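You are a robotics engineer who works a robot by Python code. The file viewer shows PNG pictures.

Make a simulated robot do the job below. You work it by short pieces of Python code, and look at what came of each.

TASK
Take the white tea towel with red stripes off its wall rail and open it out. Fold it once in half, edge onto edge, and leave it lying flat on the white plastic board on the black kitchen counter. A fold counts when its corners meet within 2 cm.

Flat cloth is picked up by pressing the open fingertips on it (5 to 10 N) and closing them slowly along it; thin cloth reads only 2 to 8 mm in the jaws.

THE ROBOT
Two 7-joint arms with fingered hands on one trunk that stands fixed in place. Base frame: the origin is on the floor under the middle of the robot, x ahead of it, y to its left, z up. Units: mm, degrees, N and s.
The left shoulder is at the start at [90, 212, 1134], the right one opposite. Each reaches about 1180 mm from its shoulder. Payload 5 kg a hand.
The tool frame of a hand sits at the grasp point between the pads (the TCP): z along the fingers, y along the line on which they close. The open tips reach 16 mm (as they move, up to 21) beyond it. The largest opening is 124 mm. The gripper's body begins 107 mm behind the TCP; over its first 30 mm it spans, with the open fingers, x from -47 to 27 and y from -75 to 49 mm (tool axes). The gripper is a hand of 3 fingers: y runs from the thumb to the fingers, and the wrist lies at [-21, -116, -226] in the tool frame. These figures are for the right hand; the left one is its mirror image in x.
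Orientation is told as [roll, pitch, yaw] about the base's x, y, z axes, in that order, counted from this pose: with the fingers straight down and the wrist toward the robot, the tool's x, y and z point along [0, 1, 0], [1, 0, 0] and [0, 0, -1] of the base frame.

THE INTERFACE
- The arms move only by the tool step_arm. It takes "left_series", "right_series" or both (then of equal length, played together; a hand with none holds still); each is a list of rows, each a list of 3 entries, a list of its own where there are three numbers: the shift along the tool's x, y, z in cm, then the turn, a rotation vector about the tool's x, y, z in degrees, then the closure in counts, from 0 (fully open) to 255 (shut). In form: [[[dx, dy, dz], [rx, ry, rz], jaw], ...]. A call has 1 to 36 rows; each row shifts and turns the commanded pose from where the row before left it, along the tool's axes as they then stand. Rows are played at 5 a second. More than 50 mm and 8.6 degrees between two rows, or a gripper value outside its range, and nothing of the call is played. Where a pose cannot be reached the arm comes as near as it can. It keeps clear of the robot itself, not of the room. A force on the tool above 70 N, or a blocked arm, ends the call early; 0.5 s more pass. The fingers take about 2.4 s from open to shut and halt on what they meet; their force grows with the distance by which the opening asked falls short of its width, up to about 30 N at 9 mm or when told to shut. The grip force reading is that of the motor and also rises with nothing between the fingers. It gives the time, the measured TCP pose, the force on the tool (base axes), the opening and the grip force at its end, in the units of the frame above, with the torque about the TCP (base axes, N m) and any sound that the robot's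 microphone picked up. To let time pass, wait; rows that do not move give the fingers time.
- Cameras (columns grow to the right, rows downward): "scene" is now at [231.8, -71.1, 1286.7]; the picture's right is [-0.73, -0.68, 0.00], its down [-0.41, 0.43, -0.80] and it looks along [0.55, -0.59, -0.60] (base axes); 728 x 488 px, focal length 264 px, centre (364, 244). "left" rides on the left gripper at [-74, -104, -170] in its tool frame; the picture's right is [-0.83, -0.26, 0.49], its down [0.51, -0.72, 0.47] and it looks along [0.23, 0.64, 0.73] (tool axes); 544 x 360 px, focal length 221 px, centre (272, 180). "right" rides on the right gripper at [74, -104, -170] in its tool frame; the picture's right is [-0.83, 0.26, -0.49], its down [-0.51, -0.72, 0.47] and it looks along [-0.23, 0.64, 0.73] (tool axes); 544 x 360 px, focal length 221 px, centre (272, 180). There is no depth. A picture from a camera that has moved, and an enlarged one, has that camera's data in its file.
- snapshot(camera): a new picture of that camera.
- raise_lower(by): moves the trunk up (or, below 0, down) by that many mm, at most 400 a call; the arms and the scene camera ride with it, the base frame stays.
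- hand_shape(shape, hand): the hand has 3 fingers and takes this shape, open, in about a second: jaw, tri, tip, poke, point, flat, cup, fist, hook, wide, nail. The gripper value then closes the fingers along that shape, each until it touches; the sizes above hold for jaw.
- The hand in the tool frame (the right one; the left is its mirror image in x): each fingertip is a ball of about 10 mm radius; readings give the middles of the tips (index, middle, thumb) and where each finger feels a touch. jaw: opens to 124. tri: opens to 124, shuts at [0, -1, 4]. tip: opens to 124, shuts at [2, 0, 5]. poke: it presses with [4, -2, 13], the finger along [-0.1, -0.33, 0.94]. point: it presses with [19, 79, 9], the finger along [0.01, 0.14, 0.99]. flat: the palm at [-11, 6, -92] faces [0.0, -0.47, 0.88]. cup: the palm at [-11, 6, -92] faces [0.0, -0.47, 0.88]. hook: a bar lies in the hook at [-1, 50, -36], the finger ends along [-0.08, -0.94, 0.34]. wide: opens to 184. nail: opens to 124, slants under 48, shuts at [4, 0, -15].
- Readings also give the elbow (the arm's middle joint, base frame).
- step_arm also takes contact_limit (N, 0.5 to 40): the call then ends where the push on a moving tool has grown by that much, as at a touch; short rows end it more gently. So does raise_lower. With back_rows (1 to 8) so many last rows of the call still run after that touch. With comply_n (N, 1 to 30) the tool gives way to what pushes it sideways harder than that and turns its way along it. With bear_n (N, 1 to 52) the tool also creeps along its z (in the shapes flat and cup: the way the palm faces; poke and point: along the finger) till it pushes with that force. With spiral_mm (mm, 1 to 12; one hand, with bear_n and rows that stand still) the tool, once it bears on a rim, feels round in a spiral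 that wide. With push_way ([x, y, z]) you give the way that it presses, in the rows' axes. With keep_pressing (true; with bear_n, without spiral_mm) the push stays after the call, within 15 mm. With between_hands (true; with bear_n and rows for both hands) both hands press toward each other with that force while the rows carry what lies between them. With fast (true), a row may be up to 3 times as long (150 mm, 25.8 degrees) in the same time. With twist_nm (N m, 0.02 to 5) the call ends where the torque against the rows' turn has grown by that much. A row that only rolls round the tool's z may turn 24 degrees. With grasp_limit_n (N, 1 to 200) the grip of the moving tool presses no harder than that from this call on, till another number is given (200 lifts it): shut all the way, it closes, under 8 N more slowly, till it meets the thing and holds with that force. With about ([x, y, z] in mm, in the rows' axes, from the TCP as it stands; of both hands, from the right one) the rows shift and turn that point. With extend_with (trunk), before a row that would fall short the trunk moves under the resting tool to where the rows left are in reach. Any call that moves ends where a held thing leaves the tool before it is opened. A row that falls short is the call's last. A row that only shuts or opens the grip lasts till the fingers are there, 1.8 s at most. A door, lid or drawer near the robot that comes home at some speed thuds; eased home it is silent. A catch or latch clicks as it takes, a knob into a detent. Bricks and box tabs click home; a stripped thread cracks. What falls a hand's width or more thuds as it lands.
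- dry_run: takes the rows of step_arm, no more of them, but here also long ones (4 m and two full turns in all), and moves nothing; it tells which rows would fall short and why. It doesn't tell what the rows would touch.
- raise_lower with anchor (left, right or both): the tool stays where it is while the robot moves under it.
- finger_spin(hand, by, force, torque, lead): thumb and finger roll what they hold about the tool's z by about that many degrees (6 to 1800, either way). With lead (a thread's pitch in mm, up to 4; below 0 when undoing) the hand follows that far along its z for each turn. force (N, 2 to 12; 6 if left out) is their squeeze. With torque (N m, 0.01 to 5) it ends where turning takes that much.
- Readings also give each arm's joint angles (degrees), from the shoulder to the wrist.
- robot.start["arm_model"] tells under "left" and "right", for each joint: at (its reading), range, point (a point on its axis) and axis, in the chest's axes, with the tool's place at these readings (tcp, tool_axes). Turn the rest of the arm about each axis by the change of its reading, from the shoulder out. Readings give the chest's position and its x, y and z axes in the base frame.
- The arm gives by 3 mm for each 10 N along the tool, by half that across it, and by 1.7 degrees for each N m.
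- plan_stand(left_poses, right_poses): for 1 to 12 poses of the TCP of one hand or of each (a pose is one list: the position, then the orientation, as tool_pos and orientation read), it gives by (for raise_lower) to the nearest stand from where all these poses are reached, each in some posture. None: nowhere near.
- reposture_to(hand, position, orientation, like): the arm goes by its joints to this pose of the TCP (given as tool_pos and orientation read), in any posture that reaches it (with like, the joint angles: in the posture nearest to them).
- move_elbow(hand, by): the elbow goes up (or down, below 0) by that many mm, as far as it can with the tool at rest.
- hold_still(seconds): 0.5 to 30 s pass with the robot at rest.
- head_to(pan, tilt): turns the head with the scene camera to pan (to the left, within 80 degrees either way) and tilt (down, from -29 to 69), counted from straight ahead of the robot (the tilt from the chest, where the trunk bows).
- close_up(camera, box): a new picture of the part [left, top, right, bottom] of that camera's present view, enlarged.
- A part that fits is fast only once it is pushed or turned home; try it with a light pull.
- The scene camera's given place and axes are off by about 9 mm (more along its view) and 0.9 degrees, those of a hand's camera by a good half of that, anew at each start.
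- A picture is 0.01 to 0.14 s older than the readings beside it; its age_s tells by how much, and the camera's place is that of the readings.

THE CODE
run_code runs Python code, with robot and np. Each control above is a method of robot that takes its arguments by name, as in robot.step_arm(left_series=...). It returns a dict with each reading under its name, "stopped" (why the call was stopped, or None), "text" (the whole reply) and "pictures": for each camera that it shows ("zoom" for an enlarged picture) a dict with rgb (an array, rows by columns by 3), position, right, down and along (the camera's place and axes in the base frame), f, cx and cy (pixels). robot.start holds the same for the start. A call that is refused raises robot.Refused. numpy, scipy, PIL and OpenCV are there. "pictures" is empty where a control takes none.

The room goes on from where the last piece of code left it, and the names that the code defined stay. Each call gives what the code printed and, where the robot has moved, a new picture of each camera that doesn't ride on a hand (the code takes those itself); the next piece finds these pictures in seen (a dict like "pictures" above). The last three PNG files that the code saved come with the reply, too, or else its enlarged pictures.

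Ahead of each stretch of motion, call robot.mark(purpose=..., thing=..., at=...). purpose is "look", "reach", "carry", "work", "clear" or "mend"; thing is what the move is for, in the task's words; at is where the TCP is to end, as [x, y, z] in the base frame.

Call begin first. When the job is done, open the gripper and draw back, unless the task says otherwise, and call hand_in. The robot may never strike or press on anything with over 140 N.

Request:
begin()

```text
The code runs in /workdir/runs/start0.
clock: 0.0
left_tool_pos: [763.6, 190.4, 1354.4]
left_orientation: [0.0, 0.0, 0.0]
left_force: [0.0, 0.6, -0.5]
left_moment: [0.01, 0.03, 0.02]
left_gripper_width: 123.5
left_finger_force: 0.1
left_shape: jaw
left_fingertips: [[-8.9, 70.6, 3.9], [15.4, 70.8, 5.0], [-0.2, -72.1, 2.1]]
left_joint angles: [142.9, 37.6, -59.8, 87.5, -105.6, 107.8, -136.3]
left_elbow: [459.9, 479.7, 1279.7]
right_tool_pos: [577.7, -323.2, 1332.6]
right_orientation: [0.1, 0.1, 0.0]
right_force: [0.2, 0.4, -0.8]
right_moment: [-0.01, 0.02, -0.01]
right_gripper_width: 123.5
right_finger_force: 0.1
right_shape: jaw
right_fingertips: [[9.5, 71.2, 4.4], [-16.4, 71.3, 5.2], [0.4, -71.0, 2.1]]
right_joint angles: [35.4, 126.4, 33.6, 111.3, 115.2, -73.3, 38.6]
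right_elbow: [113.7, -584.6, 1434.4]
trunk travel left (down, up): [-325.0, 238.0]
chest position: [74.1, -0.3, 1144.2]
chest axes: [[0.8311, -0.0003, -0.5561], [0.0004, 1.0, 0.0], [0.5561, -0.0002, 0.8311]]
head pan, tilt: [-46.8, 36.6]
at 0 s; pictures: scene
```

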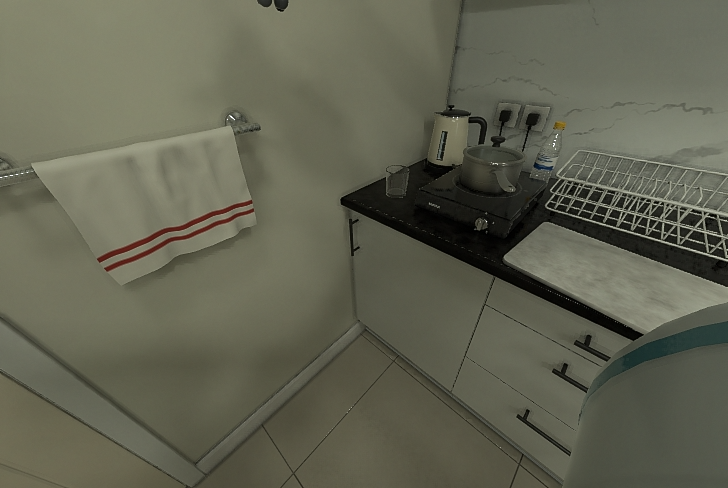

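```python
import json
print({k:v for k,v in robot.start.items() if k not in ('pictures','text')})
p=robot.start['pictures']['scene']
print({k:v for k,v in p.items() if k!='rgb'})
r=robot.close_up(camera='scene', box=[0,80,300,300])
r=robot.close_up(camera='scene', box=[440,170,728,370])
r=robot.snapshot(camera='left')
from PIL import Image
Image.fromarray(r['pictures']['left']['rgb']).save('l.png')
print(r['text'])
```

```text
{'stopped': None, 'clock': 0.0, 'left_tool_pos': [763.6, 190.4, 1354.4], 'left_orientation': [0.0, 0.0, 0.0], 'left_force': [0.0, 0.6, -0.5], 'left_moment': [0.01, 0.03, 0.02], 'left_gripper_width': 123.5, 'left_finger_force': 0.1, 'left_shape': 'jaw', 'left_fingertips': [[-8.9, 70.6, 3.9], [15.4, 70.8, 5.0], [-0.2, -72.1, 2.1]], 'left_joint angles': [142.9, 37.6, -59.8, 87.5, -105.6, 107.8, -136.3], 'left_elbow': [459.9, 479.7, 1279.7], 'right_tool_pos': [577.7, -323.2, 1332.6], 'right_orientation': [0.1, 0.1, 0.0], 'right_force': [0.2, 0.4, -0.8], 'right_moment': [-0.01, 0.02, -0.01], 'right_gripper_width': 123.5, 'right_finger_force': 0.1, 'right_shape': 'jaw', 'right_fingertips': [[9.5, 71.2, 4.4], [-16.4, 71.3, 5.2], [0.4, -71.0, 2.1]], 'right_joint angles': [35.4, 126.4, 33.6, 111.3, 115.2, -73.3, 38.6], 'right_elbow': [113.7, -584.6, 1434.4], 'trunk travel left (down, up)': [-325.0, 238.0], 'chest position': [74.1, -0.3, 1144.2], 'chest axes': [[0.8311, -0.0003, -0.5561], [0.0004, 1.0, 0.0], [0.5561, -0.0002, 0.8311]], 'head pan, tilt': [-46.8, 36.6], 'arm_model': {'left': {'at': [142.93, 37.6, -59.8, 87.47, -105.62, 107.81, -136.32], 'range': [[-66.0, 170.0], [-23.0, 147.0], [-147.0, 147.0], [2.0, 144.0], [-164.0, 164.0], [-115.0, 115.0], [-172.0, 172.0]], 'point': [[20.0, 127.9, 0.0], [20.0, 211.7, 0.0], [88.5, 299.3, 90.7], [245.5, 479.0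, 328.4], [253.9, 409.1, 456.1], [235.2, 211.8, 681.6], [287.2, 211.8, 663.5]], 'axis': [[0.0, -1.0, 0.0], [-0.7979, 0.0, 0.6028], [-0.4776, -0.6102, -0.6321], [0.8746, -0.3985, -0.2761], [0.0623, 0.6572, -0.7512], [0.2276, 0.7234, 0.6518], [-0.9442, 0.0005, 0.3292]], 'slides': [False, False, False, False, False, False, False], 'tcp': [456.9, 190.3, 558.6], 'tool_axes': [[0.0004, 1.0, -0.0004], [0.8312, -0.0001, 0.556], [0.556, -0.0005, -0.8312]]}, 'right': {'at': [35.45, 126.4, 33.56, 111.27, 115.17, -73.33, 38.61], 'range': [[-66.0, 170.0], [-23.0, 147.0], [-147.0, 147.0], [2.0, 144.0], [-164.0, 164.0], [-115.0, 115.0], [-172.0, 172.0]], 'point': [[20.0, -128.0, 0.0], [20.0, -211.7, 0.0], [-29.4, -327.3, 69.4], [-129.5, -585.0, 261.6], [-62.5, -523.3, 375.4], [92.7, -343.8, 559.4], [144.7, -343.8, 541.4]], 'axis': [[0.0, -1.0, 0.0], [-0.8146, 0.0, -0.58], [-0.3441, -0.8049, 0.4834], [-0.8394, 0.4945, 0.2258], [0.5169, 0.5976, 0.6129], [0.2048, -0.7815, 0.5893], [0.9445, -0.0001, -0.3285]], 'slides': [False, False, False, False, False, False, False], 'tcp': [314.4, -322.5, 436.6], 'tool_axes': [[0.0002, 1.0, 0.0001], [0.8308, -0.0002, 0.5566], [0.5566, 0.0, -0.8308]]}}}
{'position': array([ 231.8,  -71.1, 1286.7]), 'right': array([-0.7291, -0.6844,  0.    ]), 'down': array([-0.4083,  0.4349, -0.8026]), 'along': array([ 0.5493, -0.5852, -0.5965]), 'f': 264.1, 'cx': 364.0, 'cy': 244.0, 'age_s': 0.089}
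taken
at 0 s; pictures: l.png
```

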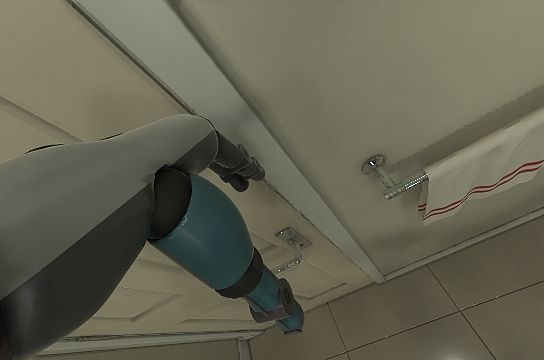

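```python
import pickle
P={}
P['s0']=robot.start['pictures']['scene']
P['l0']=robot.snapshot(camera='left')['pictures']['left']
P['r0']=robot.snapshot(camera='right')['pictures']['right']
def sv(p,name,scale=1,gain=1.0):
    a=np.clip(p['rgb'].astype(float)*gain,0,255).astype(np.uint8)
    im=Image.fromarray(a)
    if scale!=1: im=im.resize((int(im.width*scale),int(im.height*scale)),Image.LANCZOS)
    im.save(name)
sv(P['r0'],'r.png',2,1.4)
z=robot.close_up(camera='scene', box=[0,80,300,300])['pictures']['zoom']; P['z0']=z
print({k:v for k,v in z.items() if k!='rgb'}, z['rgb'].shape)
sv(z,'z0.png',1,1.4)
z=robot.close_up(camera='scene', box=[440,170,728,370])['pictures']['zoom']; P['z1']=z
sv(z,'z1.png',1,1.4)
for k in ('l0','r0'): print({kk:v for kk,v in P[k].items() if kk!='rgb'})
```

```text
{'position': array([ 231.8,  -71.1, 1286.7]), 'right': array([-0.7291, -0.6844,  0.    ]), 'down': array([-0.4083,  0.4349, -0.8026]), 'along': array([ 0.5493, -0.5852, -0.5965]), 'f': 585.8, 'cx': 807.4, 'cy': 363.8, 'age_s': 0.089} (488, 728, 3)
{'position': array([ 658.7,  115.8, 1525.5]), 'right': array([-0.2612, -0.8311, -0.491 ]), 'down': array([-0.7218,  0.5059, -0.4723]), 'along': array([ 0.6409,  0.2311, -0.732 ]), 'f': 220.9, 'cx': 272.0, 'cy': 180.0, 'age_s': 0.097}
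{'position': array([ 473.9, -248.3, 1502.4]), 'right': array([ 0.262 , -0.83  ,  0.4925]), 'down': array([-0.7207, -0.5076, -0.4721]), 'along': array([ 0.6419, -0.2313, -0.7311]), 'f': 220.9, 'cx': 272.0, 'cy': 180.0, 'age_s': 0.089}
at 0 s; pictures: r.png, z0.png, z1.png
```

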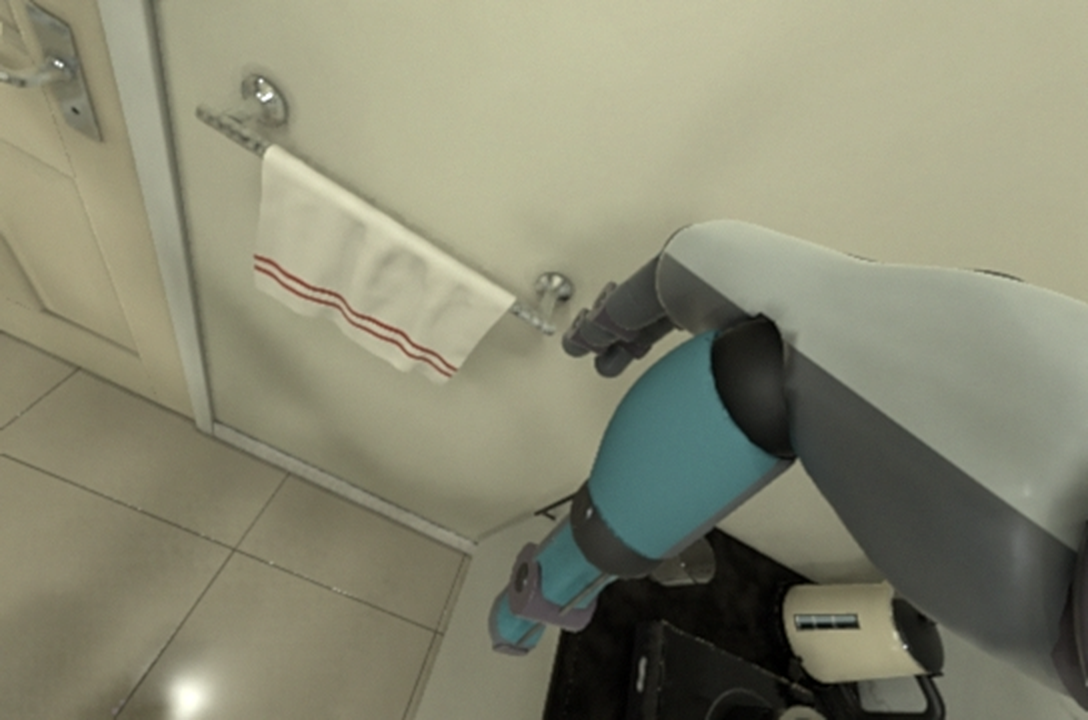

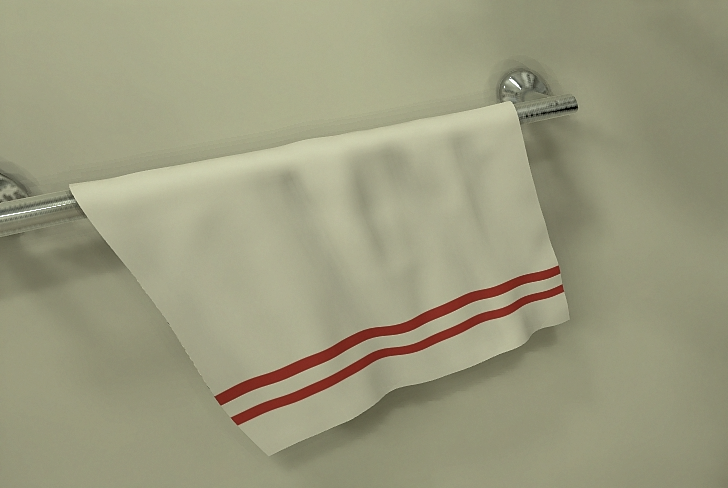

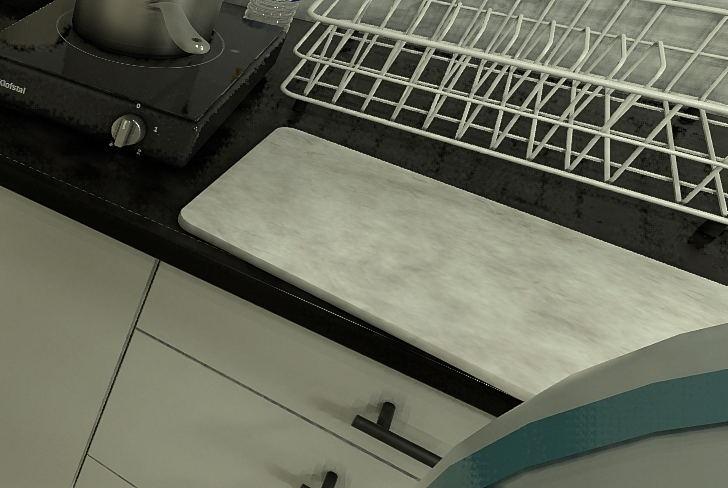

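```python
def ray(p,u,v):
    d=p['along']+p['right']*(u-p['cx'])/p['f']+p['down']*(v-p['cy'])/p['f']
    return np.array(p['position'],float), d/np.linalg.norm(d)
def tri(*obs):
    A=np.zeros((3,3));b=np.zeros(3);rs=[]
    for p,u,v in obs:
        o,d=ray(p,u,v);M=np.eye(3)-np.outer(d,d);A+=M;b+=M@o;rs.append((o,M))
    x=np.linalg.solve(A,b)
    return x.round(1),[round(float(np.linalg.norm(M@(x-o))),1) for o,M in rs]
def hit(p,u,v,axis,val):
    o,d=ray(p,u,v);t=(val-o[axis])/d[axis];return (o+t*d).round(1)
def proj(p,x):
    r=np.array(x,float)-p['position'];z=r@p['along']
    return np.array([p['cx']+p['f']*(r@p['right'])/z,p['cy']+p['f']*(r@p['down'])/z])
def cu(cam,box,name,gain=1.3):
    z=robot.close_up(camera=cam, box=box)['pictures']['zoom'];P[name]=z;sv(z,name+'.png',1,gain);return z
cu('right',[85,20,305,200],'zr0')
cu('left',[350,100,544,240],'zl0')
print(P['zr0']['rgb'].shape,P['zl0']['rgb'].shape)
```

```text
(360, 544, 3) (360, 544, 3)
at 0 s; pictures: zr0.png, zl0.png
```

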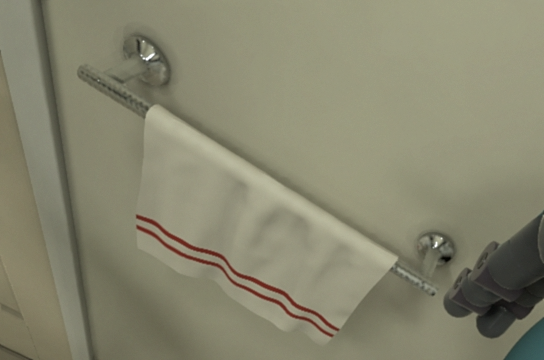

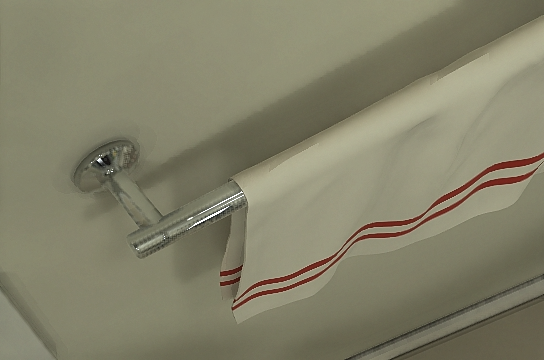

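```python
z0,zr,zl=P['z0'],P['zr0'],P['zl0']
print('TL',tri((z0,69,184),(zr,153,104),(zl,231,178)))
print('TR',tri((z0,513,101),(zr,398,257)))
print('BL',tri((z0,270,456),(zr,137,246),(zl,238,323)))
print('BR',tri((z0,569,319),(zr,327,345)))
print('stripe L top',tri((z0,214,397),(zr,136,215),(zl,233,305)))
print('stripe R top',tri((z0,558,266),(zr,340,331)))
print('rail R end',tri((z0,577,103),(zr,436,292)))
print('rail L end',tri((zl,134,246),(zr,81,71)))
print('rose R',tri((z0,523,88),(zr,436,247)))
print('rose L',tri((zl,105,165),(zr,148,59)))
s0=P['s0'];r0=P['r0']
print('floor corner',hit(s0,360,335,2,0),hit(r0,235,277,2,0), hit(s0,205,478,2,0), hit(r0,107,217,2,0))
cu('scene',[320,90,560,260],'z2',1.6)
cu('right',[250,240,480,360],'zr1',1.6)
cu('left',[395,160,475,240],'zl1',1.6)
```

```text
TL (array([ 838.2,  -15.4, 1151.5]), [2.2, 1.6, 2.3])
TR (array([ 829.9, -304.2, 1159.6]), [4.3, 4.3])
BL (array([824. , -11.5, 917.2]), [2.9, 4.4, 4.1])
BR (array([ 835.2, -301.1,  920.5]), [3.7, 3.7])
stripe L top (array([821.9,  -7. , 985. ]), [2.8, 4.9, 7.5])
stripe R top (array([ 818.8, -300.3,  995.3]), [2.6, 2.6])
rail R end (array([ 826.4, -363.7, 1148.5]), [4.7, 4.7])
rail L end (array([ 835.5,   54.9, 1136.1]), [1.7, 1.7])
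rose R (array([ 883.3, -340. , 1157.8]), [3.1, 3.1])
rose L (array([ 903.6,   35.7, 1136.2]), [3.1, 3.1])
floor corner [ 850.3 -697.4    0. ] [ 888.2 -712.1    0. ] [848.3 137.7   0. ] [889.  138.9   0. ]
at 0 s; pictures: z2.png, zr1.png, zl1.png
```

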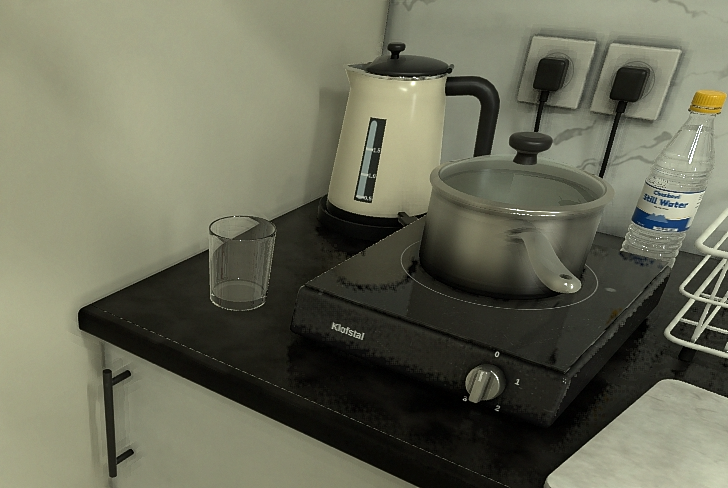

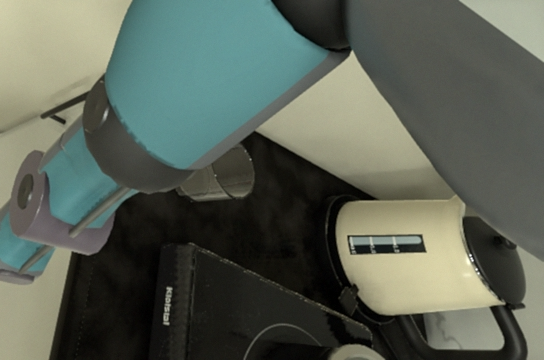

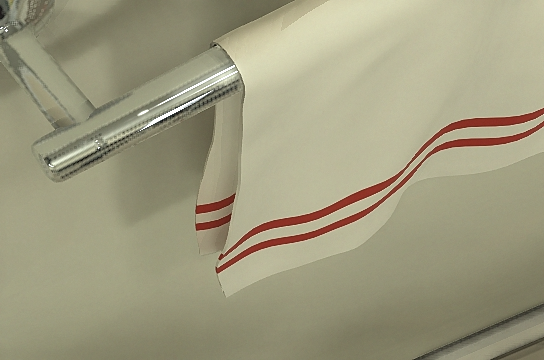

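```python
z2,zr1,z1=P['z2'],P['zr1'],P['z1']
print('klofstal',tri((z2,348,332),(zr1,168,305)))
print('gauge bottom',tri((z2,363,200),(zr1,349,245)))
print('gauge top',tri((z2,380,118),(zr1,425,244)))
print('glass rim',tri((z2,243,228),(zr1,236,170)))
print('hob corner',tri((z2,300,287),(zr1,192,245)))
for h in (830,850,870,890,910):
    print(h,'counter corner',hit(z2,80,310,2,h),'board', hit(z1,176,215,2,h+10),hit(z1,280,123,2,h+10),hit(z1,520,397,2,h+10),hit(z1,727,287,2,h+10))
zl1=P['zl1']
print('back flap corner', hit(zl1,199,255,0,845), hit(zl1,199,255,0,855),'front',hit(zl1,226,297,0,824))
print('back stripes', hit(zl1,196,206,0,850),hit(zl1,196,231,0,850), 'front', hit(zl1,219,257,0,820), hit(zl1,216,273,0,820))
```

```text
klofstal (array([ 588.3, -761.9,  880.4]), [11.6, 11.6])
gauge bottom (array([  760.1, -1077.1,   908. ]), [12.9, 12.9])
gauge top (array([  761.8, -1089.1,  1017.9]), [12.9, 12.9])
glass rim (array([ 765.9, -801.7,  942.9]), [8.1, 8.1])
hob corner (array([ 656.8, -764.2,  912. ]), [10.9, 10.9])
830 counter corner [ 915.6 -672.8  830. ] board [ 334.6 -713.2  840. ] [  306.5 -1000.3   840. ] [  47.4 -670.2  840. ] [ -88. -963.  840.]
850 counter corner [ 885.7 -646.4  850. ] board [ 330.  -684.5  860. ] [ 303.1 -958.7  860. ] [  55.7 -643.4  860. ] [ -73.7 -923.1  860. ]
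870 counter corner [ 855.7 -620.1  870. ] board [ 325.4 -655.7  880. ] [ 299.8 -917.1  880. ] [  64.  -616.6  880. ] [ -59.4 -883.2  880. ]
890 counter corner [ 825.8 -593.7  890. ] board [ 320.8 -627.   900. ] [ 296.5 -875.5  900. ] [  72.2 -589.8  900. ] [ -45.1 -843.2  900. ]
910 counter corner [ 795.8 -567.4  910. ] board [ 316.2 -598.2  920. ] [ 293.1 -833.9  920. ] [  80.5 -562.9  920. ] [ -30.7 -803.3  920. ]
back flap corner [845.  -11.3 916.2] [855.  -18.1 883.5] front [824.  -11.3 901.6]
back stripes [850.  -13.5 971.5] [850.  -13.3 937.8] front [820.   -3.9 982.5] [820.   -2.6 961.7]
at 0 s; pictures: none, as the robot has not moved
```

```python
robot.mark(purpose='look',thing='white plastic board',at=[577.7,-323.2,1332.6])
r=robot.head_to(pan=-80,tilt=30)
print(r['text'])
```

```text
clock: 1.4
left_tool_pos: [763.4, 190.7, 1354.6]
left_orientation: [0.0, 0.0, 0.0]
left_force: [-0.6, 0.6, 0.2]
left_moment: [0.02, 0.02, 0.02]
left_gripper_width: 123.5
left_finger_force: 0.1
left_shape: jaw
left_fingertips: [[-8.9, 70.6, 3.9], [15.4, 70.8, 5.0], [-0.2, -72.1, 2.1]]
left_joint angles: [142.9, 37.6, -59.8, 87.5, -105.6, 107.8, -136.3]
left_elbow: [459.9, 479.7, 1279.7]
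right_tool_pos: [577.7, -323.2, 1332.6]
right_orientation: [0.1, 0.1, 0.0]
right_force: [0.6, -0.6, -0.4]
right_moment: [-0.01, 0.03, -0.01]
right_gripper_width: 123.7
right_finger_force: 0.1
right_shape: jaw
right_fingertips: [[9.5, 71.2, 4.4], [-16.4, 71.3, 5.2], [0.4, -71.0, 2.1]]
right_joint angles: [35.5, 126.4, 33.5, 111.3, 115.2, -73.4, 38.6]
right_elbow: [113.7, -584.6, 1434.4]
trunk travel left (down, up): [-325.0, 238.0]
chest position: [74.0, -0.3, 1144.2]
chest axes: [[0.8311, 0.0, -0.5561], [0.0, 1.0, 0.0], [0.5561, 0.0, 0.8311]]
head pan, tilt: [-80.0, 30.0]
at 1 s; pictures: scene
```

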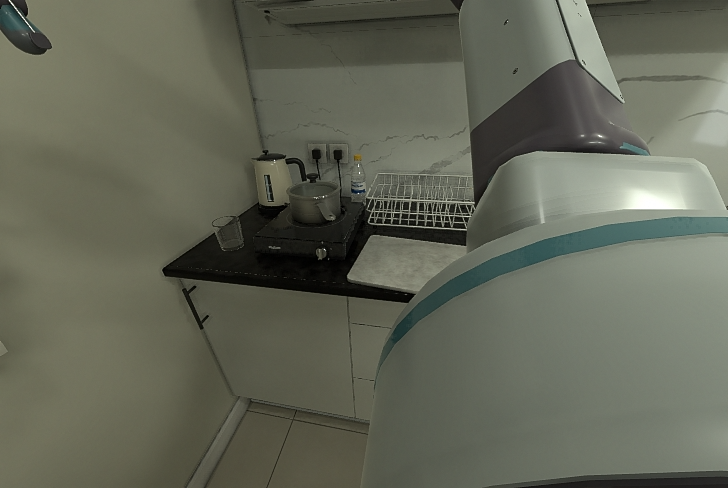

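```python
P['s1']=seen['scene'];s1=P['s1']
print({k:v for k,v in s1.items() if k!='rgb'})
cu('scene',[300,160,490,310],'z3',1.5)
cu('scene',[220,0,480,170],'z4',1.5)
for h in (840,850,860):
    print(h,[hit(s1,u,v,2,h) for u,v in [(164,268),(300,281),(410,294)]],[hit(s0,u,v,2,h) for u,v in [(341,198),(500,265),(600,313)]])
print(hit(s1,250,401,2,0),hit(s1,367,424,2,0), hit(s0,365,332,2,0), hit(s0,520,458,2,0))
```

```text
{'position': array([ 182.8, -100. , 1298.3]), 'right': array([-0.9848, -0.1737,  0.    ]), 'down': array([-0.0868,  0.4923, -0.8661]), 'along': array([ 0.1504, -0.8529, -0.4999]), 'f': 264.1, 'cx': 364.0, 'cy': 244.0, 'age_s': 0.078}
840 [array([ 886.4, -635.9,  840. ]), array([ 460.8, -647.3,  840. ]), array([ 156.9, -645.3,  840. ])] [array([ 900.7, -659.3,  840. ]), array([ 327.4, -682. ,  840. ]), array([ 116.1, -671.3,  840. ])]
850 [array([ 871. , -624.2,  850. ]), array([ 454.8, -635.3,  850. ]), array([ 157.4, -633.4,  850. ])] [array([ 885.8, -646.1,  850. ]), array([ 325.3, -668.3,  850. ]), array([ 118.6, -657.8,  850. ])]
860 [array([ 855.7, -612.5,  860. ]), array([ 448.7, -623.4,  860. ]), array([ 158. , -621.5,  860. ])] [array([ 870.8, -632.9,  860. ]), array([ 323.2, -654.7,  860. ]), array([ 121.2, -644.4,  860. ])]
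[ 853.1 -720.8    0. ] [ 278.1 -718.5    0. ] [ 843.2 -730.7    0. ] [  12.8 -728.5    0. ]
at 1 s; pictures: z3.png, z4.png
```

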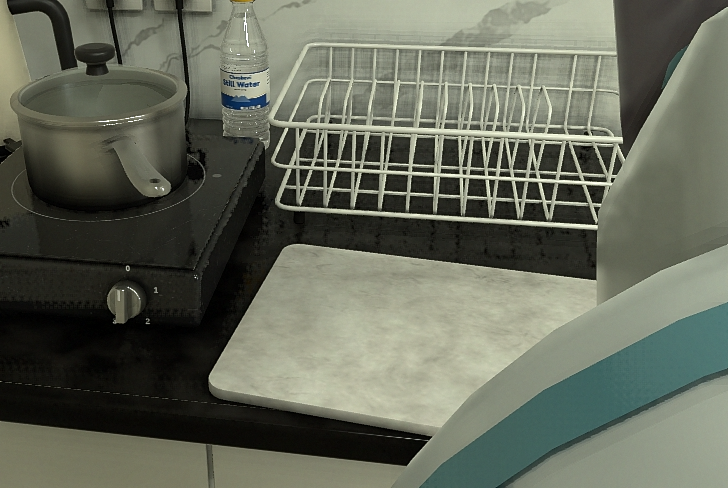

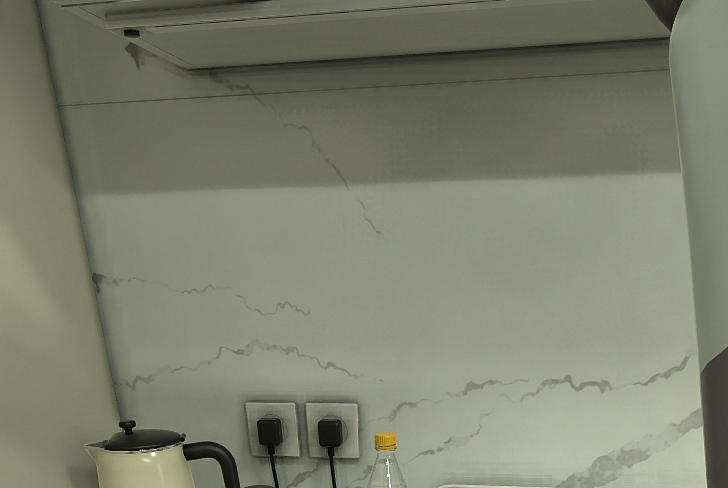

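```python
from scipy.spatial.transform import Rotation as Rot
from scipy.optimize import least_squares
z3,z4=P['z3'],P['z4']
for h in (855,862,870):
    print(h,'board s1',hit(z3,205,385,2,h),hit(z3,288,242,2,h),hit(z3,435,428,2,h),hit(z3,596,280,2,h))
print('rack front',hit(z3,276,207,2,880),hit(z3,595,226,2,880), 'rack top', tri((z3,272,122),(z1,310,14)))
print('wall', hit(z3,200,120,2,850), 'cabinet back',hit(z4,190,68,1,-1270),hit(z4,665,38,1,-1270))
for zz in (1450,1500): print('cab front', hit(z4,112,28,2,zz),hit(z4,400,12,2,zz))
AM=robot.start['arm_model']
R0=np.array([[0,1,0],[1,0,0],[0,0,-1]],float).T
def ori2R(o): return Rot.from_euler('xyz',o,degrees=True).as_matrix()@R0
def R2ori(R): return Rot.from_matrix(R@R0.T).as_euler('xyz',degrees=True)
def fk(hand,q,chest):
    m=AM[hand];R=np.eye(3);t=np.zeros(3);pts=[]
    for i in range(7):
        p=np.array(m['point'][i]);a=np.array(m['axis'][i]);a=a/np.linalg.norm(a)
        pts.append(R@p+t)
        Ri=Rot.from_rotvec(a*np.radians(q[i]-m['at'][i])).as_matrix()
        t=R@(p-Ri@p)+t;R=R@Ri
    cp,cR=chest
    tcp=cR@(R@np.array(m['tcp'])+t)+cp
    Rt=cR@R@np.array(m['tool_axes']).T
    return tcp,Rt,np.array([cR@p+cp for p in pts])
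def chest_of(r): return np.array(r['chest position']),np.array(r['chest axes']).T
ch0=chest_of(r)
for h in ('left','right'):
    t,Rt,pts=fk(h,r[h+'_joint angles'],ch0);print(t.round(1),R2ori(Rt).round(1),'\n',pts.round())
```

```text
855 board s1 [ 331.7 -662.5  855. ] [ 301.1 -929.   855. ] [ 140.7 -640.1  855. ] [ -20.1 -901.8  855. ]
862 board s1 [ 329.3 -653.6  862. ] [ 299.3 -915.9  862. ] [ 141.4 -631.5  862. ] [ -16.8 -889.1  862. ]
870 board s1 [ 326.6 -643.4  870. ] [ 297.1 -901.   870. ] [ 142.1 -621.8  870. ] [ -13.2 -874.6  870. ]
rack front [ 320.3 -963.   880. ] [ -25.5 -976.1  880. ] rack top (array([ 305.7, -823.8, 1036.7]), [6.2, 6.2])
wall [  492.  -1304.5   850. ] cabinet back [  671.6 -1270.   1511.2] [   76.1 -1270.   1521. ]
cab front [ 531.7 -792.3 1450. ] [ 306.5 -788.5 1450. ]
cab front [  646.7 -1020.5  1500. ] [  347.3 -1015.4  1500. ]
[ 764.3  189.8 1354. ] [-0.  0. -0.] 
 [[  91.  128. 1133.]
 [  91.  211. 1133.]
 [ 198.  299. 1170.]
 [ 461.  479. 1280.]
 [ 539.  409. 1382.]
 [ 649.  211. 1580.]
 [ 682.  211. 1536.]]
[ 577.6 -323.1 1331.9] [-0.   0.1 -0. ] 
 [[  91. -128. 1133.]
 [  91. -212. 1133.]
 [  88. -328. 1218.]
 [ 112. -585. 1434.]
 [ 231. -524. 1491.]
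 [ 462. -344. 1557.]
 [ 495. -344. 1513.]]
at 1 s; pictures: none, as the robot has not moved
```

```python
from scipy.optimize import minimize
rng=np.random.default_rng(0)
lo=np.array(AM['left']['range'])[:,0];hi=np.array(AM['left']['range'])[:,1]
best=[]
for k in range(8):
    q0=rng.uniform(lo,hi)
    s=minimize(lambda q:fk('left',q,ch0)[0][1],q0,bounds=list(zip(lo,hi)))
    t,Rt,pts=fk('left',s.x,ch0);best.append((s.fun,s.x.round(),t.round(),Rt[:,2].round(2)))
for b in sorted(best,key=lambda b:b[0])[:4]:print(b)
for pos in ([300,-600,950],[300,-700,900],[400,-650,950],[300,-500,950]):
  for zdir in ([0,-1,0],[0,-1,-0.5],[0,-1,-1]):
    zz=np.array(zdir,float);zz/=np.linalg.norm(zz)
    x=np.array([1.,0,0]);out=[]
    for sgn in (1,-1):
        R=np.stack([sgn*x,np.cross(zz,sgn*x),zz],1)
        try:
            rr=robot.plan_stand(left_poses=[list(pos)+list(R2ori(R))]);out.append(rr.get('by'))
        except Exception as e: out.append(str(e)[:100])
    print(pos,zdir,out)
print(rr['text'])
```

```text
(np.float64(-706.0050498095379), array([ 84., -23., -90.,  72.,  81.,   9., -51.]), array([ 420., -706.,  862.]), array([ 0.23, -0.89, -0.4 ]))
(np.float64(-704.6148824719525), array([  74.,  -23.,  -87.,   71., -164.,   -5., -172.]), array([ 367., -705.,  809.]), array([ 0.13, -0.88, -0.45]))
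(np.float64(-704.6148824613124), array([ 130.,  -23.,  -87.,   71., -164.,   -5., -172.]), array([ 514., -705., 1183.]), array([ 0.44, -0.88, -0.15]))
(np.float64(-394.98054349742137), array([ 106.,  -23.,  147.,    2.,  -47.,  -75., -157.]), array([ 898., -395.,  863.]), array([ 0.37, -0.89, -0.27]))
solution.py:74: UserWarning: Gimbal lock detected. Setting third angle to zero since it is not possible to uniquely determine all angles.
[300, -600, 950] [0, -1, 0] [0.0, 0.0]
[300, -600, 950] [0, -1, -0.5] [0.0, None]
[300, -600, 950] [0, -1, -1] [0.0, None]
[300, -700, 900] [0, -1, 0] [None, None]
[300, -700, 900] [0, -1, -0.5] [100.0, None]
[300, -700, 900] [0, -1, -1] [None, None]
[400, -650, 950] [0, -1, 0] [-100.0, 0.0]
[400, -650, 950] [0, -1, -0.5] [0.0, None]
[400, -650, 950] [0, -1, -1] [0.0, None]
[300, -500, 950] [0, -1, 0] [0.0, 0.0]
[300, -500, 950] [0, -1, -0.5] [0.0, 0.0]
[300, -500, 950] [0, -1, -1] [0.0, 200.0]
by: 200.0
at 1 s; pictures: scene
```

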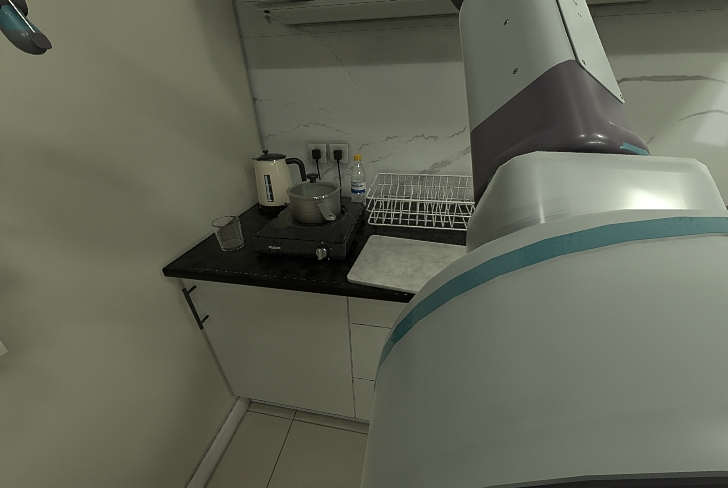

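```python
import warnings,time; warnings.filterwarnings('ignore')
def unit(v): v=np.array(v,float); return v/np.linalg.norm(v)
def frame(z,y):
    z=unit(z);y=np.array(y,float);y=unit(y-z*(y@z));return np.stack([np.cross(y,z),y,z],1)
def ps(hand,pos,R):
    try: return robot.plan_stand(**{hand+'_poses':[[float(a) for a in list(pos)+list(R2ori(R))]]})['by']
    except Exception as e: return str(e)[:80]
t0=time.time()
for x in (-180,-120,-60,0,100,320):
    y=-670+(331-x)*0.125
    out=[]
    for zd,yd in [([0,-1,0],[0,0,-1]),([-0.4,-1,0],[0,0,-1]),([-0.4,-1,0.3],[0,0,-1]),([0,-1,0],[-1,0,-1]),([0,-1,0],[-1,0,0]),([0.3,-1,-0.2],[-1,0,0])]:
        out.append(ps('left',[x,y,890],frame(zd,yd)))
    print(x,round(y),out,round(time.time()-t0))
```

```text
-180 -606 [0.0, -100.0, -100.0, 0.0, 0.0, -100.0] 1
-120 -614 [-100.0, 100.0, 100.0, 100.0, 0.0, 100.0] 1
-60 -621 [100.0, 100.0, 0.0, 100.0, 0.0, 100.0] 1
0 -629 [100.0, 200.0, 0.0, 100.0, 0.0, 100.0] 2
100 -641 [200.0, 200.0, 100.0, 100.0, 0.0, 100.0] 2
320 -669 [200.0, 100.0, 0.0, 0.0, -100.0, 0.0] 3
at 1 s; pictures: scene
```

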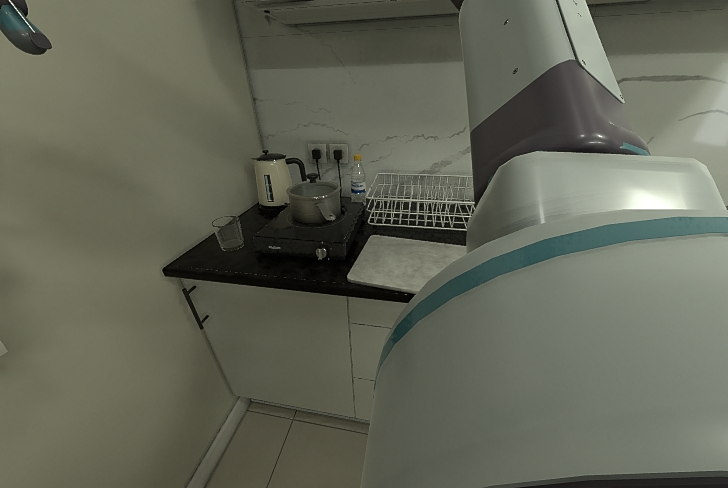

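```python
ST=dict(r)
def pose(h): return np.array(ST[h+'_tool_pos'],float), ori2R(ST[h+'_orientation'])
def rows_from(p,R,wps):
    rows=[]
    for q,Q,j in wps:
        q=np.array(q,float)
        rows.append([list((R.T@(q-p)/10).round(4)),list(Rot.from_matrix(R.T@Q).as_rotvec(degrees=True).round(4)),int(round(j))])
        p,R=q,Q
    return [[[float(a) for a in r[0]],[float(a) for a in r[1]],r[2]] for r in rows]
def dry(L=None,Rr=None):
    kw={}
    if L: kw['left_series']=rows_from(*pose('left'),L)
    if Rr: kw['right_series']=rows_from(*pose('right'),Rr)
    return robot.dry_run(**kw)
L=[([780,120,1000],frame([0.5,-1,-0.2],[1,0,0]),100),
   ([825,-25,935],frame([0.5,-1,0],[1,0,0]),100),
   ([600,-25,1150],frame([0.2,-1,0],[0,0,-1]),255),
   ([450,-150,1300],frame([0,-1,0],[-1,0,-1]),255),
   ([330,-660,1340],frame([0,-1,0],[-1,0,-1]),255),
   ([100,-640,1100],frame([0,-1,0],[-1,0,-1]),255),
   ([-60,-620,950],frame([0,-1,0],[-1,0,-1]),255),
   ([-170,-606,900],frame([0,-1,0],[-1,0,-1]),255),
   ([100,-640,1080],frame([0,-1,0],[-1,0,-1]),255),
   ([300,-665,890],frame([0,-1,0],[-1,0,0]),255)]
d=dry(L);print(d['text'])
```

```text
left hand would fall short: row 5, 6, 7, 8, 9, 10 (row 5: the arm would meet the other arm; short by 61.0 mm and 0.0 degrees; another posture of the arm reaches the last pose; with extend_with the robot looks for a place from which the rows are in reach)
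left fingertips at the last pose, as now bent (base frame): [[229.0, -670.0, 882.0], [229.0, -671.0, 907.0], [372.0, -668.0, 891.0]]
at 1 s; pictures: scene
```

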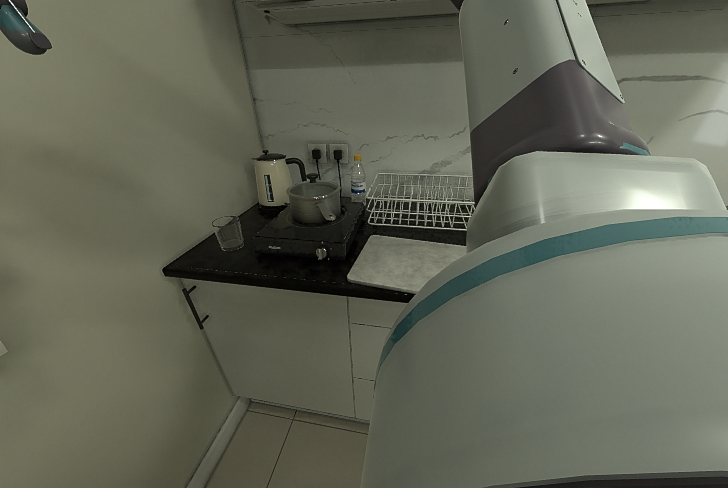

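```python
def Ry(a): return Rot.from_euler('y',a,degrees=True).as_matrix()
def Rx(a): return Rot.from_euler('x',a,degrees=True).as_matrix()
def Rz(a): return Rot.from_euler('z',a,degrees=True).as_matrix()
# right: b = pitch (0 fingers down, <0 toward +x, -180 up); phi lean of fingers to -y
def RR(b,phi=25,yaw=0): return Rz(yaw)@Ry(b)@Rx(-phi)@R0
# left: side grasp; c = roll about y (0: fingers on +x side, 90: below, 180: on -x side); a = angle of fingers toward the finger side, e = toward w
def RL(c,a=0,e=0,yaw=0): return Rz(yaw)@Ry(c)@Rx(-e)@Rz(a)@frame([0,-1,0],[1,0,0])
print(RR(-145).round(2));print(RL(0,22).round(2)); print(RL(180,-20,10).round(2))
def ik(hand,p,R,q0,chest,w=0.002):
    rg=np.array(AM[hand]['range'],float)
    def f(q):
        t,Rt,_=fk(hand,q,chest)
        return np.r_[t-p,Rot.from_matrix(Rt@R.T).as_rotvec(degrees=True)*4,w*(q-q0)]
    s=least_squares(f,np.clip(q0,rg[:,0]+1e-3,rg[:,1]-1e-3),bounds=(rg[:,0],rg[:,1]),max_nfev=60)
    e=f(s.x);return s.x,np.linalg.norm(e[:3]),np.linalg.norm(e[3:6])/4
L=[([760,80,1000],RL(0,22),150),
   ([825,-25,940],RL(0,22),150),
   ([600,-25,1100],RL(90,10),255),
   ([520,-100,1300],RL(130,0),255),
   ([350,-400,1345],RL(150,-10),255),
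   ([300,-660,1345],RL(150,-20),255),
   ([100,-640,1100],RL(150,-20),255),
   ([-60,-620,950],RL(140,-20),255),
   ([-170,-606,900],RL(135,-20),255),
   ([100,-640,1080],RL(180,-20),255),
   ([300,-665,890],RL(225,-20),255)]
Rr=[([740,-290,900],RR(-130),150),
   ([825,-280,935],RR(-145),150),
   ([600,-280,1100],RR(-90),255),
   ([520,-355,1300],RR(-60),255),
   ([350,-655,1345],RR(-50),255),
   ([270,-915,1345],RR(-45),255),
   ([70,-895,1100],RR(-30),255),
   ([-90,-875,950],RR(-10),255),
   ([-200,-860,900],RR(0),255),
   ([70,-895,1080],RR(15),255),
   ([270,-920,890],RR(45),255)]
for h,W in (('left',L),('right',Rr)):
    q=np.array(ST[h+'_joint angles'])
    for p,R,j in W:
        q,e1,e2=ik(h,np.array(p,float),R,q,ch0);pts=fk(h,q,ch0)[2]
        print(h,p,q.round(),round(e1,1),round(e2,1),'elb',pts[3].round(),'wr',pts[5].round())
d=dry(L,Rr);print(d['text'])
```

```text
[[ 0.24 -0.82  0.52]
 [ 0.91  0.   -0.42]
 [ 0.35  0.57  0.74]]
[[ 0.    0.93  0.37]
 [ 0.    0.37 -0.93]
 [-1.    0.    0.  ]]
[[-0.   -0.94  0.34]
 [-0.17 -0.34 -0.93]
 [ 0.98 -0.06 -0.16]]
left [760, 80, 1000] [  54.   37.  -22.  123. -153.   32.  -71.] 0.0 0.0 elb [257. 491. 781.] wr [568. 246. 979.]
left [825, -25, 940] [  58.   23.  -29.  110. -162.   29.  -75.] 0.0 0.0 elb [306. 380. 739.] wr [633. 141. 919.]
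left [600, -25, 1100] [ 87.  28. -25. 123. -87. 101. -12.] 0.0 0.0 elb [457. 420. 904.] wr [ 579.  177. 1253.]
left [520, -100, 1300] [105.  17. -25. 114. -61.  91.  34.] 0.0 0.0 elb [ 538.  337. 1015.] wr [ 578.  126. 1403.]
left [350, -400, 1345] [124.  -1. -53. 115. -83.  47.  72.] 0.0 0.0 elb [ 568.  171. 1153.] wr [ 404. -158. 1401.]
left [300, -660, 1345] [ 148.  -22.  -74.   90. -105.   19.   99.] 0.0 0.0 elb [ 4.800e+02 -1.000e+00  1.316e+03] wr [ 317. -408. 1379.]
left [100, -640, 1100] [ 107.  -23.  -90.  114. -157.   26.  114.] 79.1 11.2 elb [ 498.   -9. 1009.] wr [ 212. -335. 1096.]
left [-60, -620, 950] [ -37.  -23.  -74.  105. -164.   53.  -39.] 7.2 6.7 elb [-309.   -7.  983.] wr [ -49. -365.  950.]
left [-170, -606, 900] [ -60.  -23.  -63.   99. -164.   44.  -75.] 1.4 1.2 elb [-337.   -5. 1146.] wr [-166. -353.  932.]
left [100, -640, 1080] [  78.  -23.  -90.  113. -156.   26.  115.] 65.5 9.4 elb [386.  -9. 825.] wr [ 184. -342. 1036.]
left [300, -665, 890] [  79.  -19.  -91.   87. -136.   -1.  136.] 0.0 0.0 elb [404.  21. 824.] wr [ 338. -413.  883.]
right [740, -290, 900] [ 44.  -8.  10.  86.   9.  73. -12.] 0.0 0.0 elb [ 213. -151.  673.] wr [ 651. -214.  674.]
right [825, -280, 935] [64. -6. 10. 60. 10. 94. -9.] 0.0 0.0 elb [ 358. -168.  737.] wr [ 798. -204.  694.]
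right [600, -280, 1100] [ 31. -22.   8. 144.  18.  -6. -44.] 11.9 2.9 elb [105. -35. 687.] wr [ 404. -201.  968.]
right [520, -355, 1300] [ 117.  -23.   28.  144.  -38. -112.  -64.] 49.2 12.0 elb [ 538.  -40. 1110.] wr [ 314. -295. 1395.]
right [350, -655, 1345] [ 170.    2.   65.  131.  -56. -115. -123.] 0.9 0.4 elb [ 410. -261. 1488.] wr [ 114. -577. 1394.]
right [270, -915, 1345] [ 170.   35.   61.   93.  -44. -115. -113.] 1.8 0.8 elb [ 339. -509. 1417.] wr [  40. -836. 1415.]
right [70, -895, 1100] [ 170.   50.   63.  103.  -63. -115. -149.] 15.9 8.2 elb [ 275. -598. 1349.] wr [-101. -805. 1241.]
right [-90, -875, 950] [ 170.   69.   60.   96.  -71. -115. -170.] 2.8 1.5 elb [ 177. -670. 1249.] wr [-234. -798. 1142.]
right [-200, -860, 900] [ 162.   81.   60.   89.  -68. -115. -172.] 6.6 3.1 elb [ 114. -689. 1174.] wr [-313. -794. 1116.]
right [70, -895, 1080] [ 143.   46.   65.  101.  -74. -107. -156.] 0.0 0.0 elb [ 379. -578. 1247.] wr [  13. -819. 1316.]
right [270, -920, 890] [ 100.   26.   79.   94.  -66.  -91. -130.] 0.0 0.0 elb [ 476. -450.  974.] wr [ 339. -844. 1123.]
left hand would fall short: row 5, 6, 7, 8, 9, 10, 11 (row 5: the arm would meet the other arm; short by 190.0 mm and 13.0 degrees; another posture of the arm reaches the last pose; with extend_with the robot looks for a place from which the rows are in reach)
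right hand would fall short: row 1, 2, 3, 4, 5, 6, 7 (row 1: joint 4 at its end (1 is at the shoulder); short by 317.0 mm and 90.0 degrees; another posture of the arm reaches the last pose; with extend_with the robot looks for a place from which the rows are in reach)
left fingertips at the last pose, as now bent (base frame): [[248.0, -694.0, 931.0], [266.0, -694.0, 948.0], [349.0, -643.0, 843.0]]
right fingertips at the last pose, as now bent (base frame): [[316.0, -914.0, 835.0], [324.0, -937.0, 841.0], [219.0, -921.0, 940.0]]
at 1 s; pictures: scene
```

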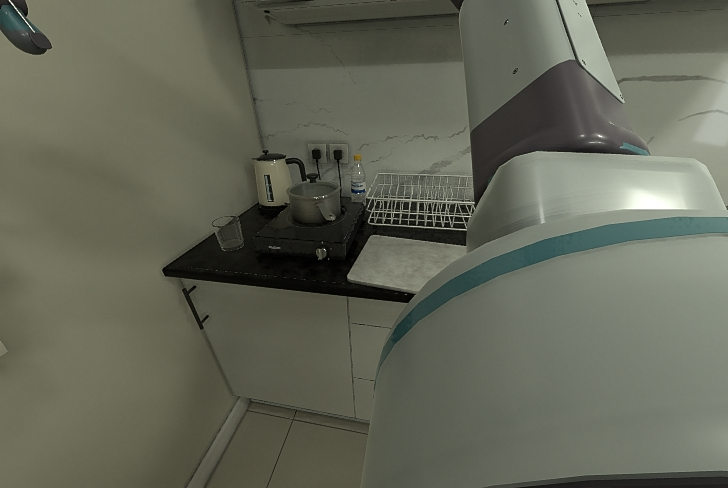

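```python
def short(d): return d['text'].split('\nleft fingertips')[0].split('\nright fingertips')[0]
print({k:v for k,v in d.items() if k!='text'})
for z in (890,800,700):
  for a in (-20,0,20):
    L=[([760,80,1000],RL(0,22),150),([825,-25,940],RL(0,22),150),([600,-25,1000],RL(90,10),255),([450,-400,950],RL(150,-10),255),([300,-640,z],RL(180,-20),255)]
    xs=list(range(250,-301,-50))
    for x in xs:
        L.append(([x,-670+(331-x)*0.125,z],RL(180,a),255))
    dd=dry(L);print(z,a,short(dd)[:200])
print(list(enumerate(xs,6)))
```

```text
{'stopped': None, 'left hand would fall short': 'row 5, 6, 7, 8, 9, 10, 11 (row 5: the arm would meet the other arm; short by 190.0 mm and 13.0 degrees; another posture of the arm reaches the last pose; with extend_with the robot looks for a place from which the rows are in reach)', 'right hand would fall short': 'row 1, 2, 3, 4, 5, 6, 7 (row 1: joint 4 at its end (1 is at the shoulder); short by 317.0 mm and 90.0 degrees; another posture of the arm reaches the last pose; with extend_with the robot looks for a place from which the rows are in reach)', 'left fingertips at the last pose, as now bent (base frame)': [[248.0, -694.0, 931.0], [266.0, -694.0, 948.0], [349.0, -643.0, 843.0]], 'right fingertips at the last pose, as now bent (base frame)': [[316.0, -914.0, 835.0], [324.0, -937.0, 841.0], [219.0, -921.0, 940.0]], 'pictures': {}}
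890 -20 left hand would fall short: row 12, 13, 14, 15, 16, 17 (row 12: the arm would meet the robot's body; short by 24.0 mm and 0.0 degrees; another posture of the arm reaches the last pose; with extend_wit
890 0 left hand would fall short: row 17 (row 17: the arm would meet the robot's body; short by 41.0 mm and 0.0 degrees; another posture of the arm reaches the last pose; with extend_with the robot looks fo
890 20 left hand would fall short: row 6, 7, 8, 9, 10, 11, 12, 13, 14, 15, 16, 17 (row 6: joint 2 at its end (1 is at the shoulder); short by 14.0 mm and 10.0 degrees; the last pose is in reach with the trun
800 -20 left hand would fall short: row 12, 13, 14, 15, 16, 17 (row 12: the arm would meet the robot's body; short by 17.0 mm and 0.0 degrees; another posture of the arm reaches the last pose; with extend_wit
800 0 left hand would fall short: row 17 (row 17: the arm would meet the robot's body; short by 49.0 mm and 0.0 degrees; the last pose is in reach with the trunk moved by -50.0 mm; with extend_with the robo
800 20 left hand would fall short: row 6, 7, 8, 9, 10, 11, 12, 13, 14, 17 (row 6: joint 2 at its end (1 is at the shoulder); short by 13.0 mm and 10.0 degrees; the last pose is in reach with the trunk moved 
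700 -20 left hand would fall short: row 15, 16, 17 (row 15: the arm would meet the robot's body; short by 8.0 mm and 0.0 degrees; the last pose is in reach with the trunk moved by -50.0 mm; with extend_with t
700 0 left hand would fall short: row 16, 17 (row 16: the arm would meet the robot's body; short by 32.0 mm and 0.0 degrees; the last pose is in reach with the trunk moved by -100.0 mm; with extend_with the
700 20 left hand would fall short: row 6, 7, 8, 9, 10, 11, 17 (row 6: joint 2 at its end (1 is at the shoulder); short by 18.0 mm and 14.0 degrees; no clear posture reaches the last pose from here; it does w
[(6, 250), (7, 200), (8, 150), (9, 100), (10, 50), (11, 0), (12, -50), (13, -100), (14, -150), (15, -200), (16, -250), (17, -300)]
at 1 s; pictures: scene
```

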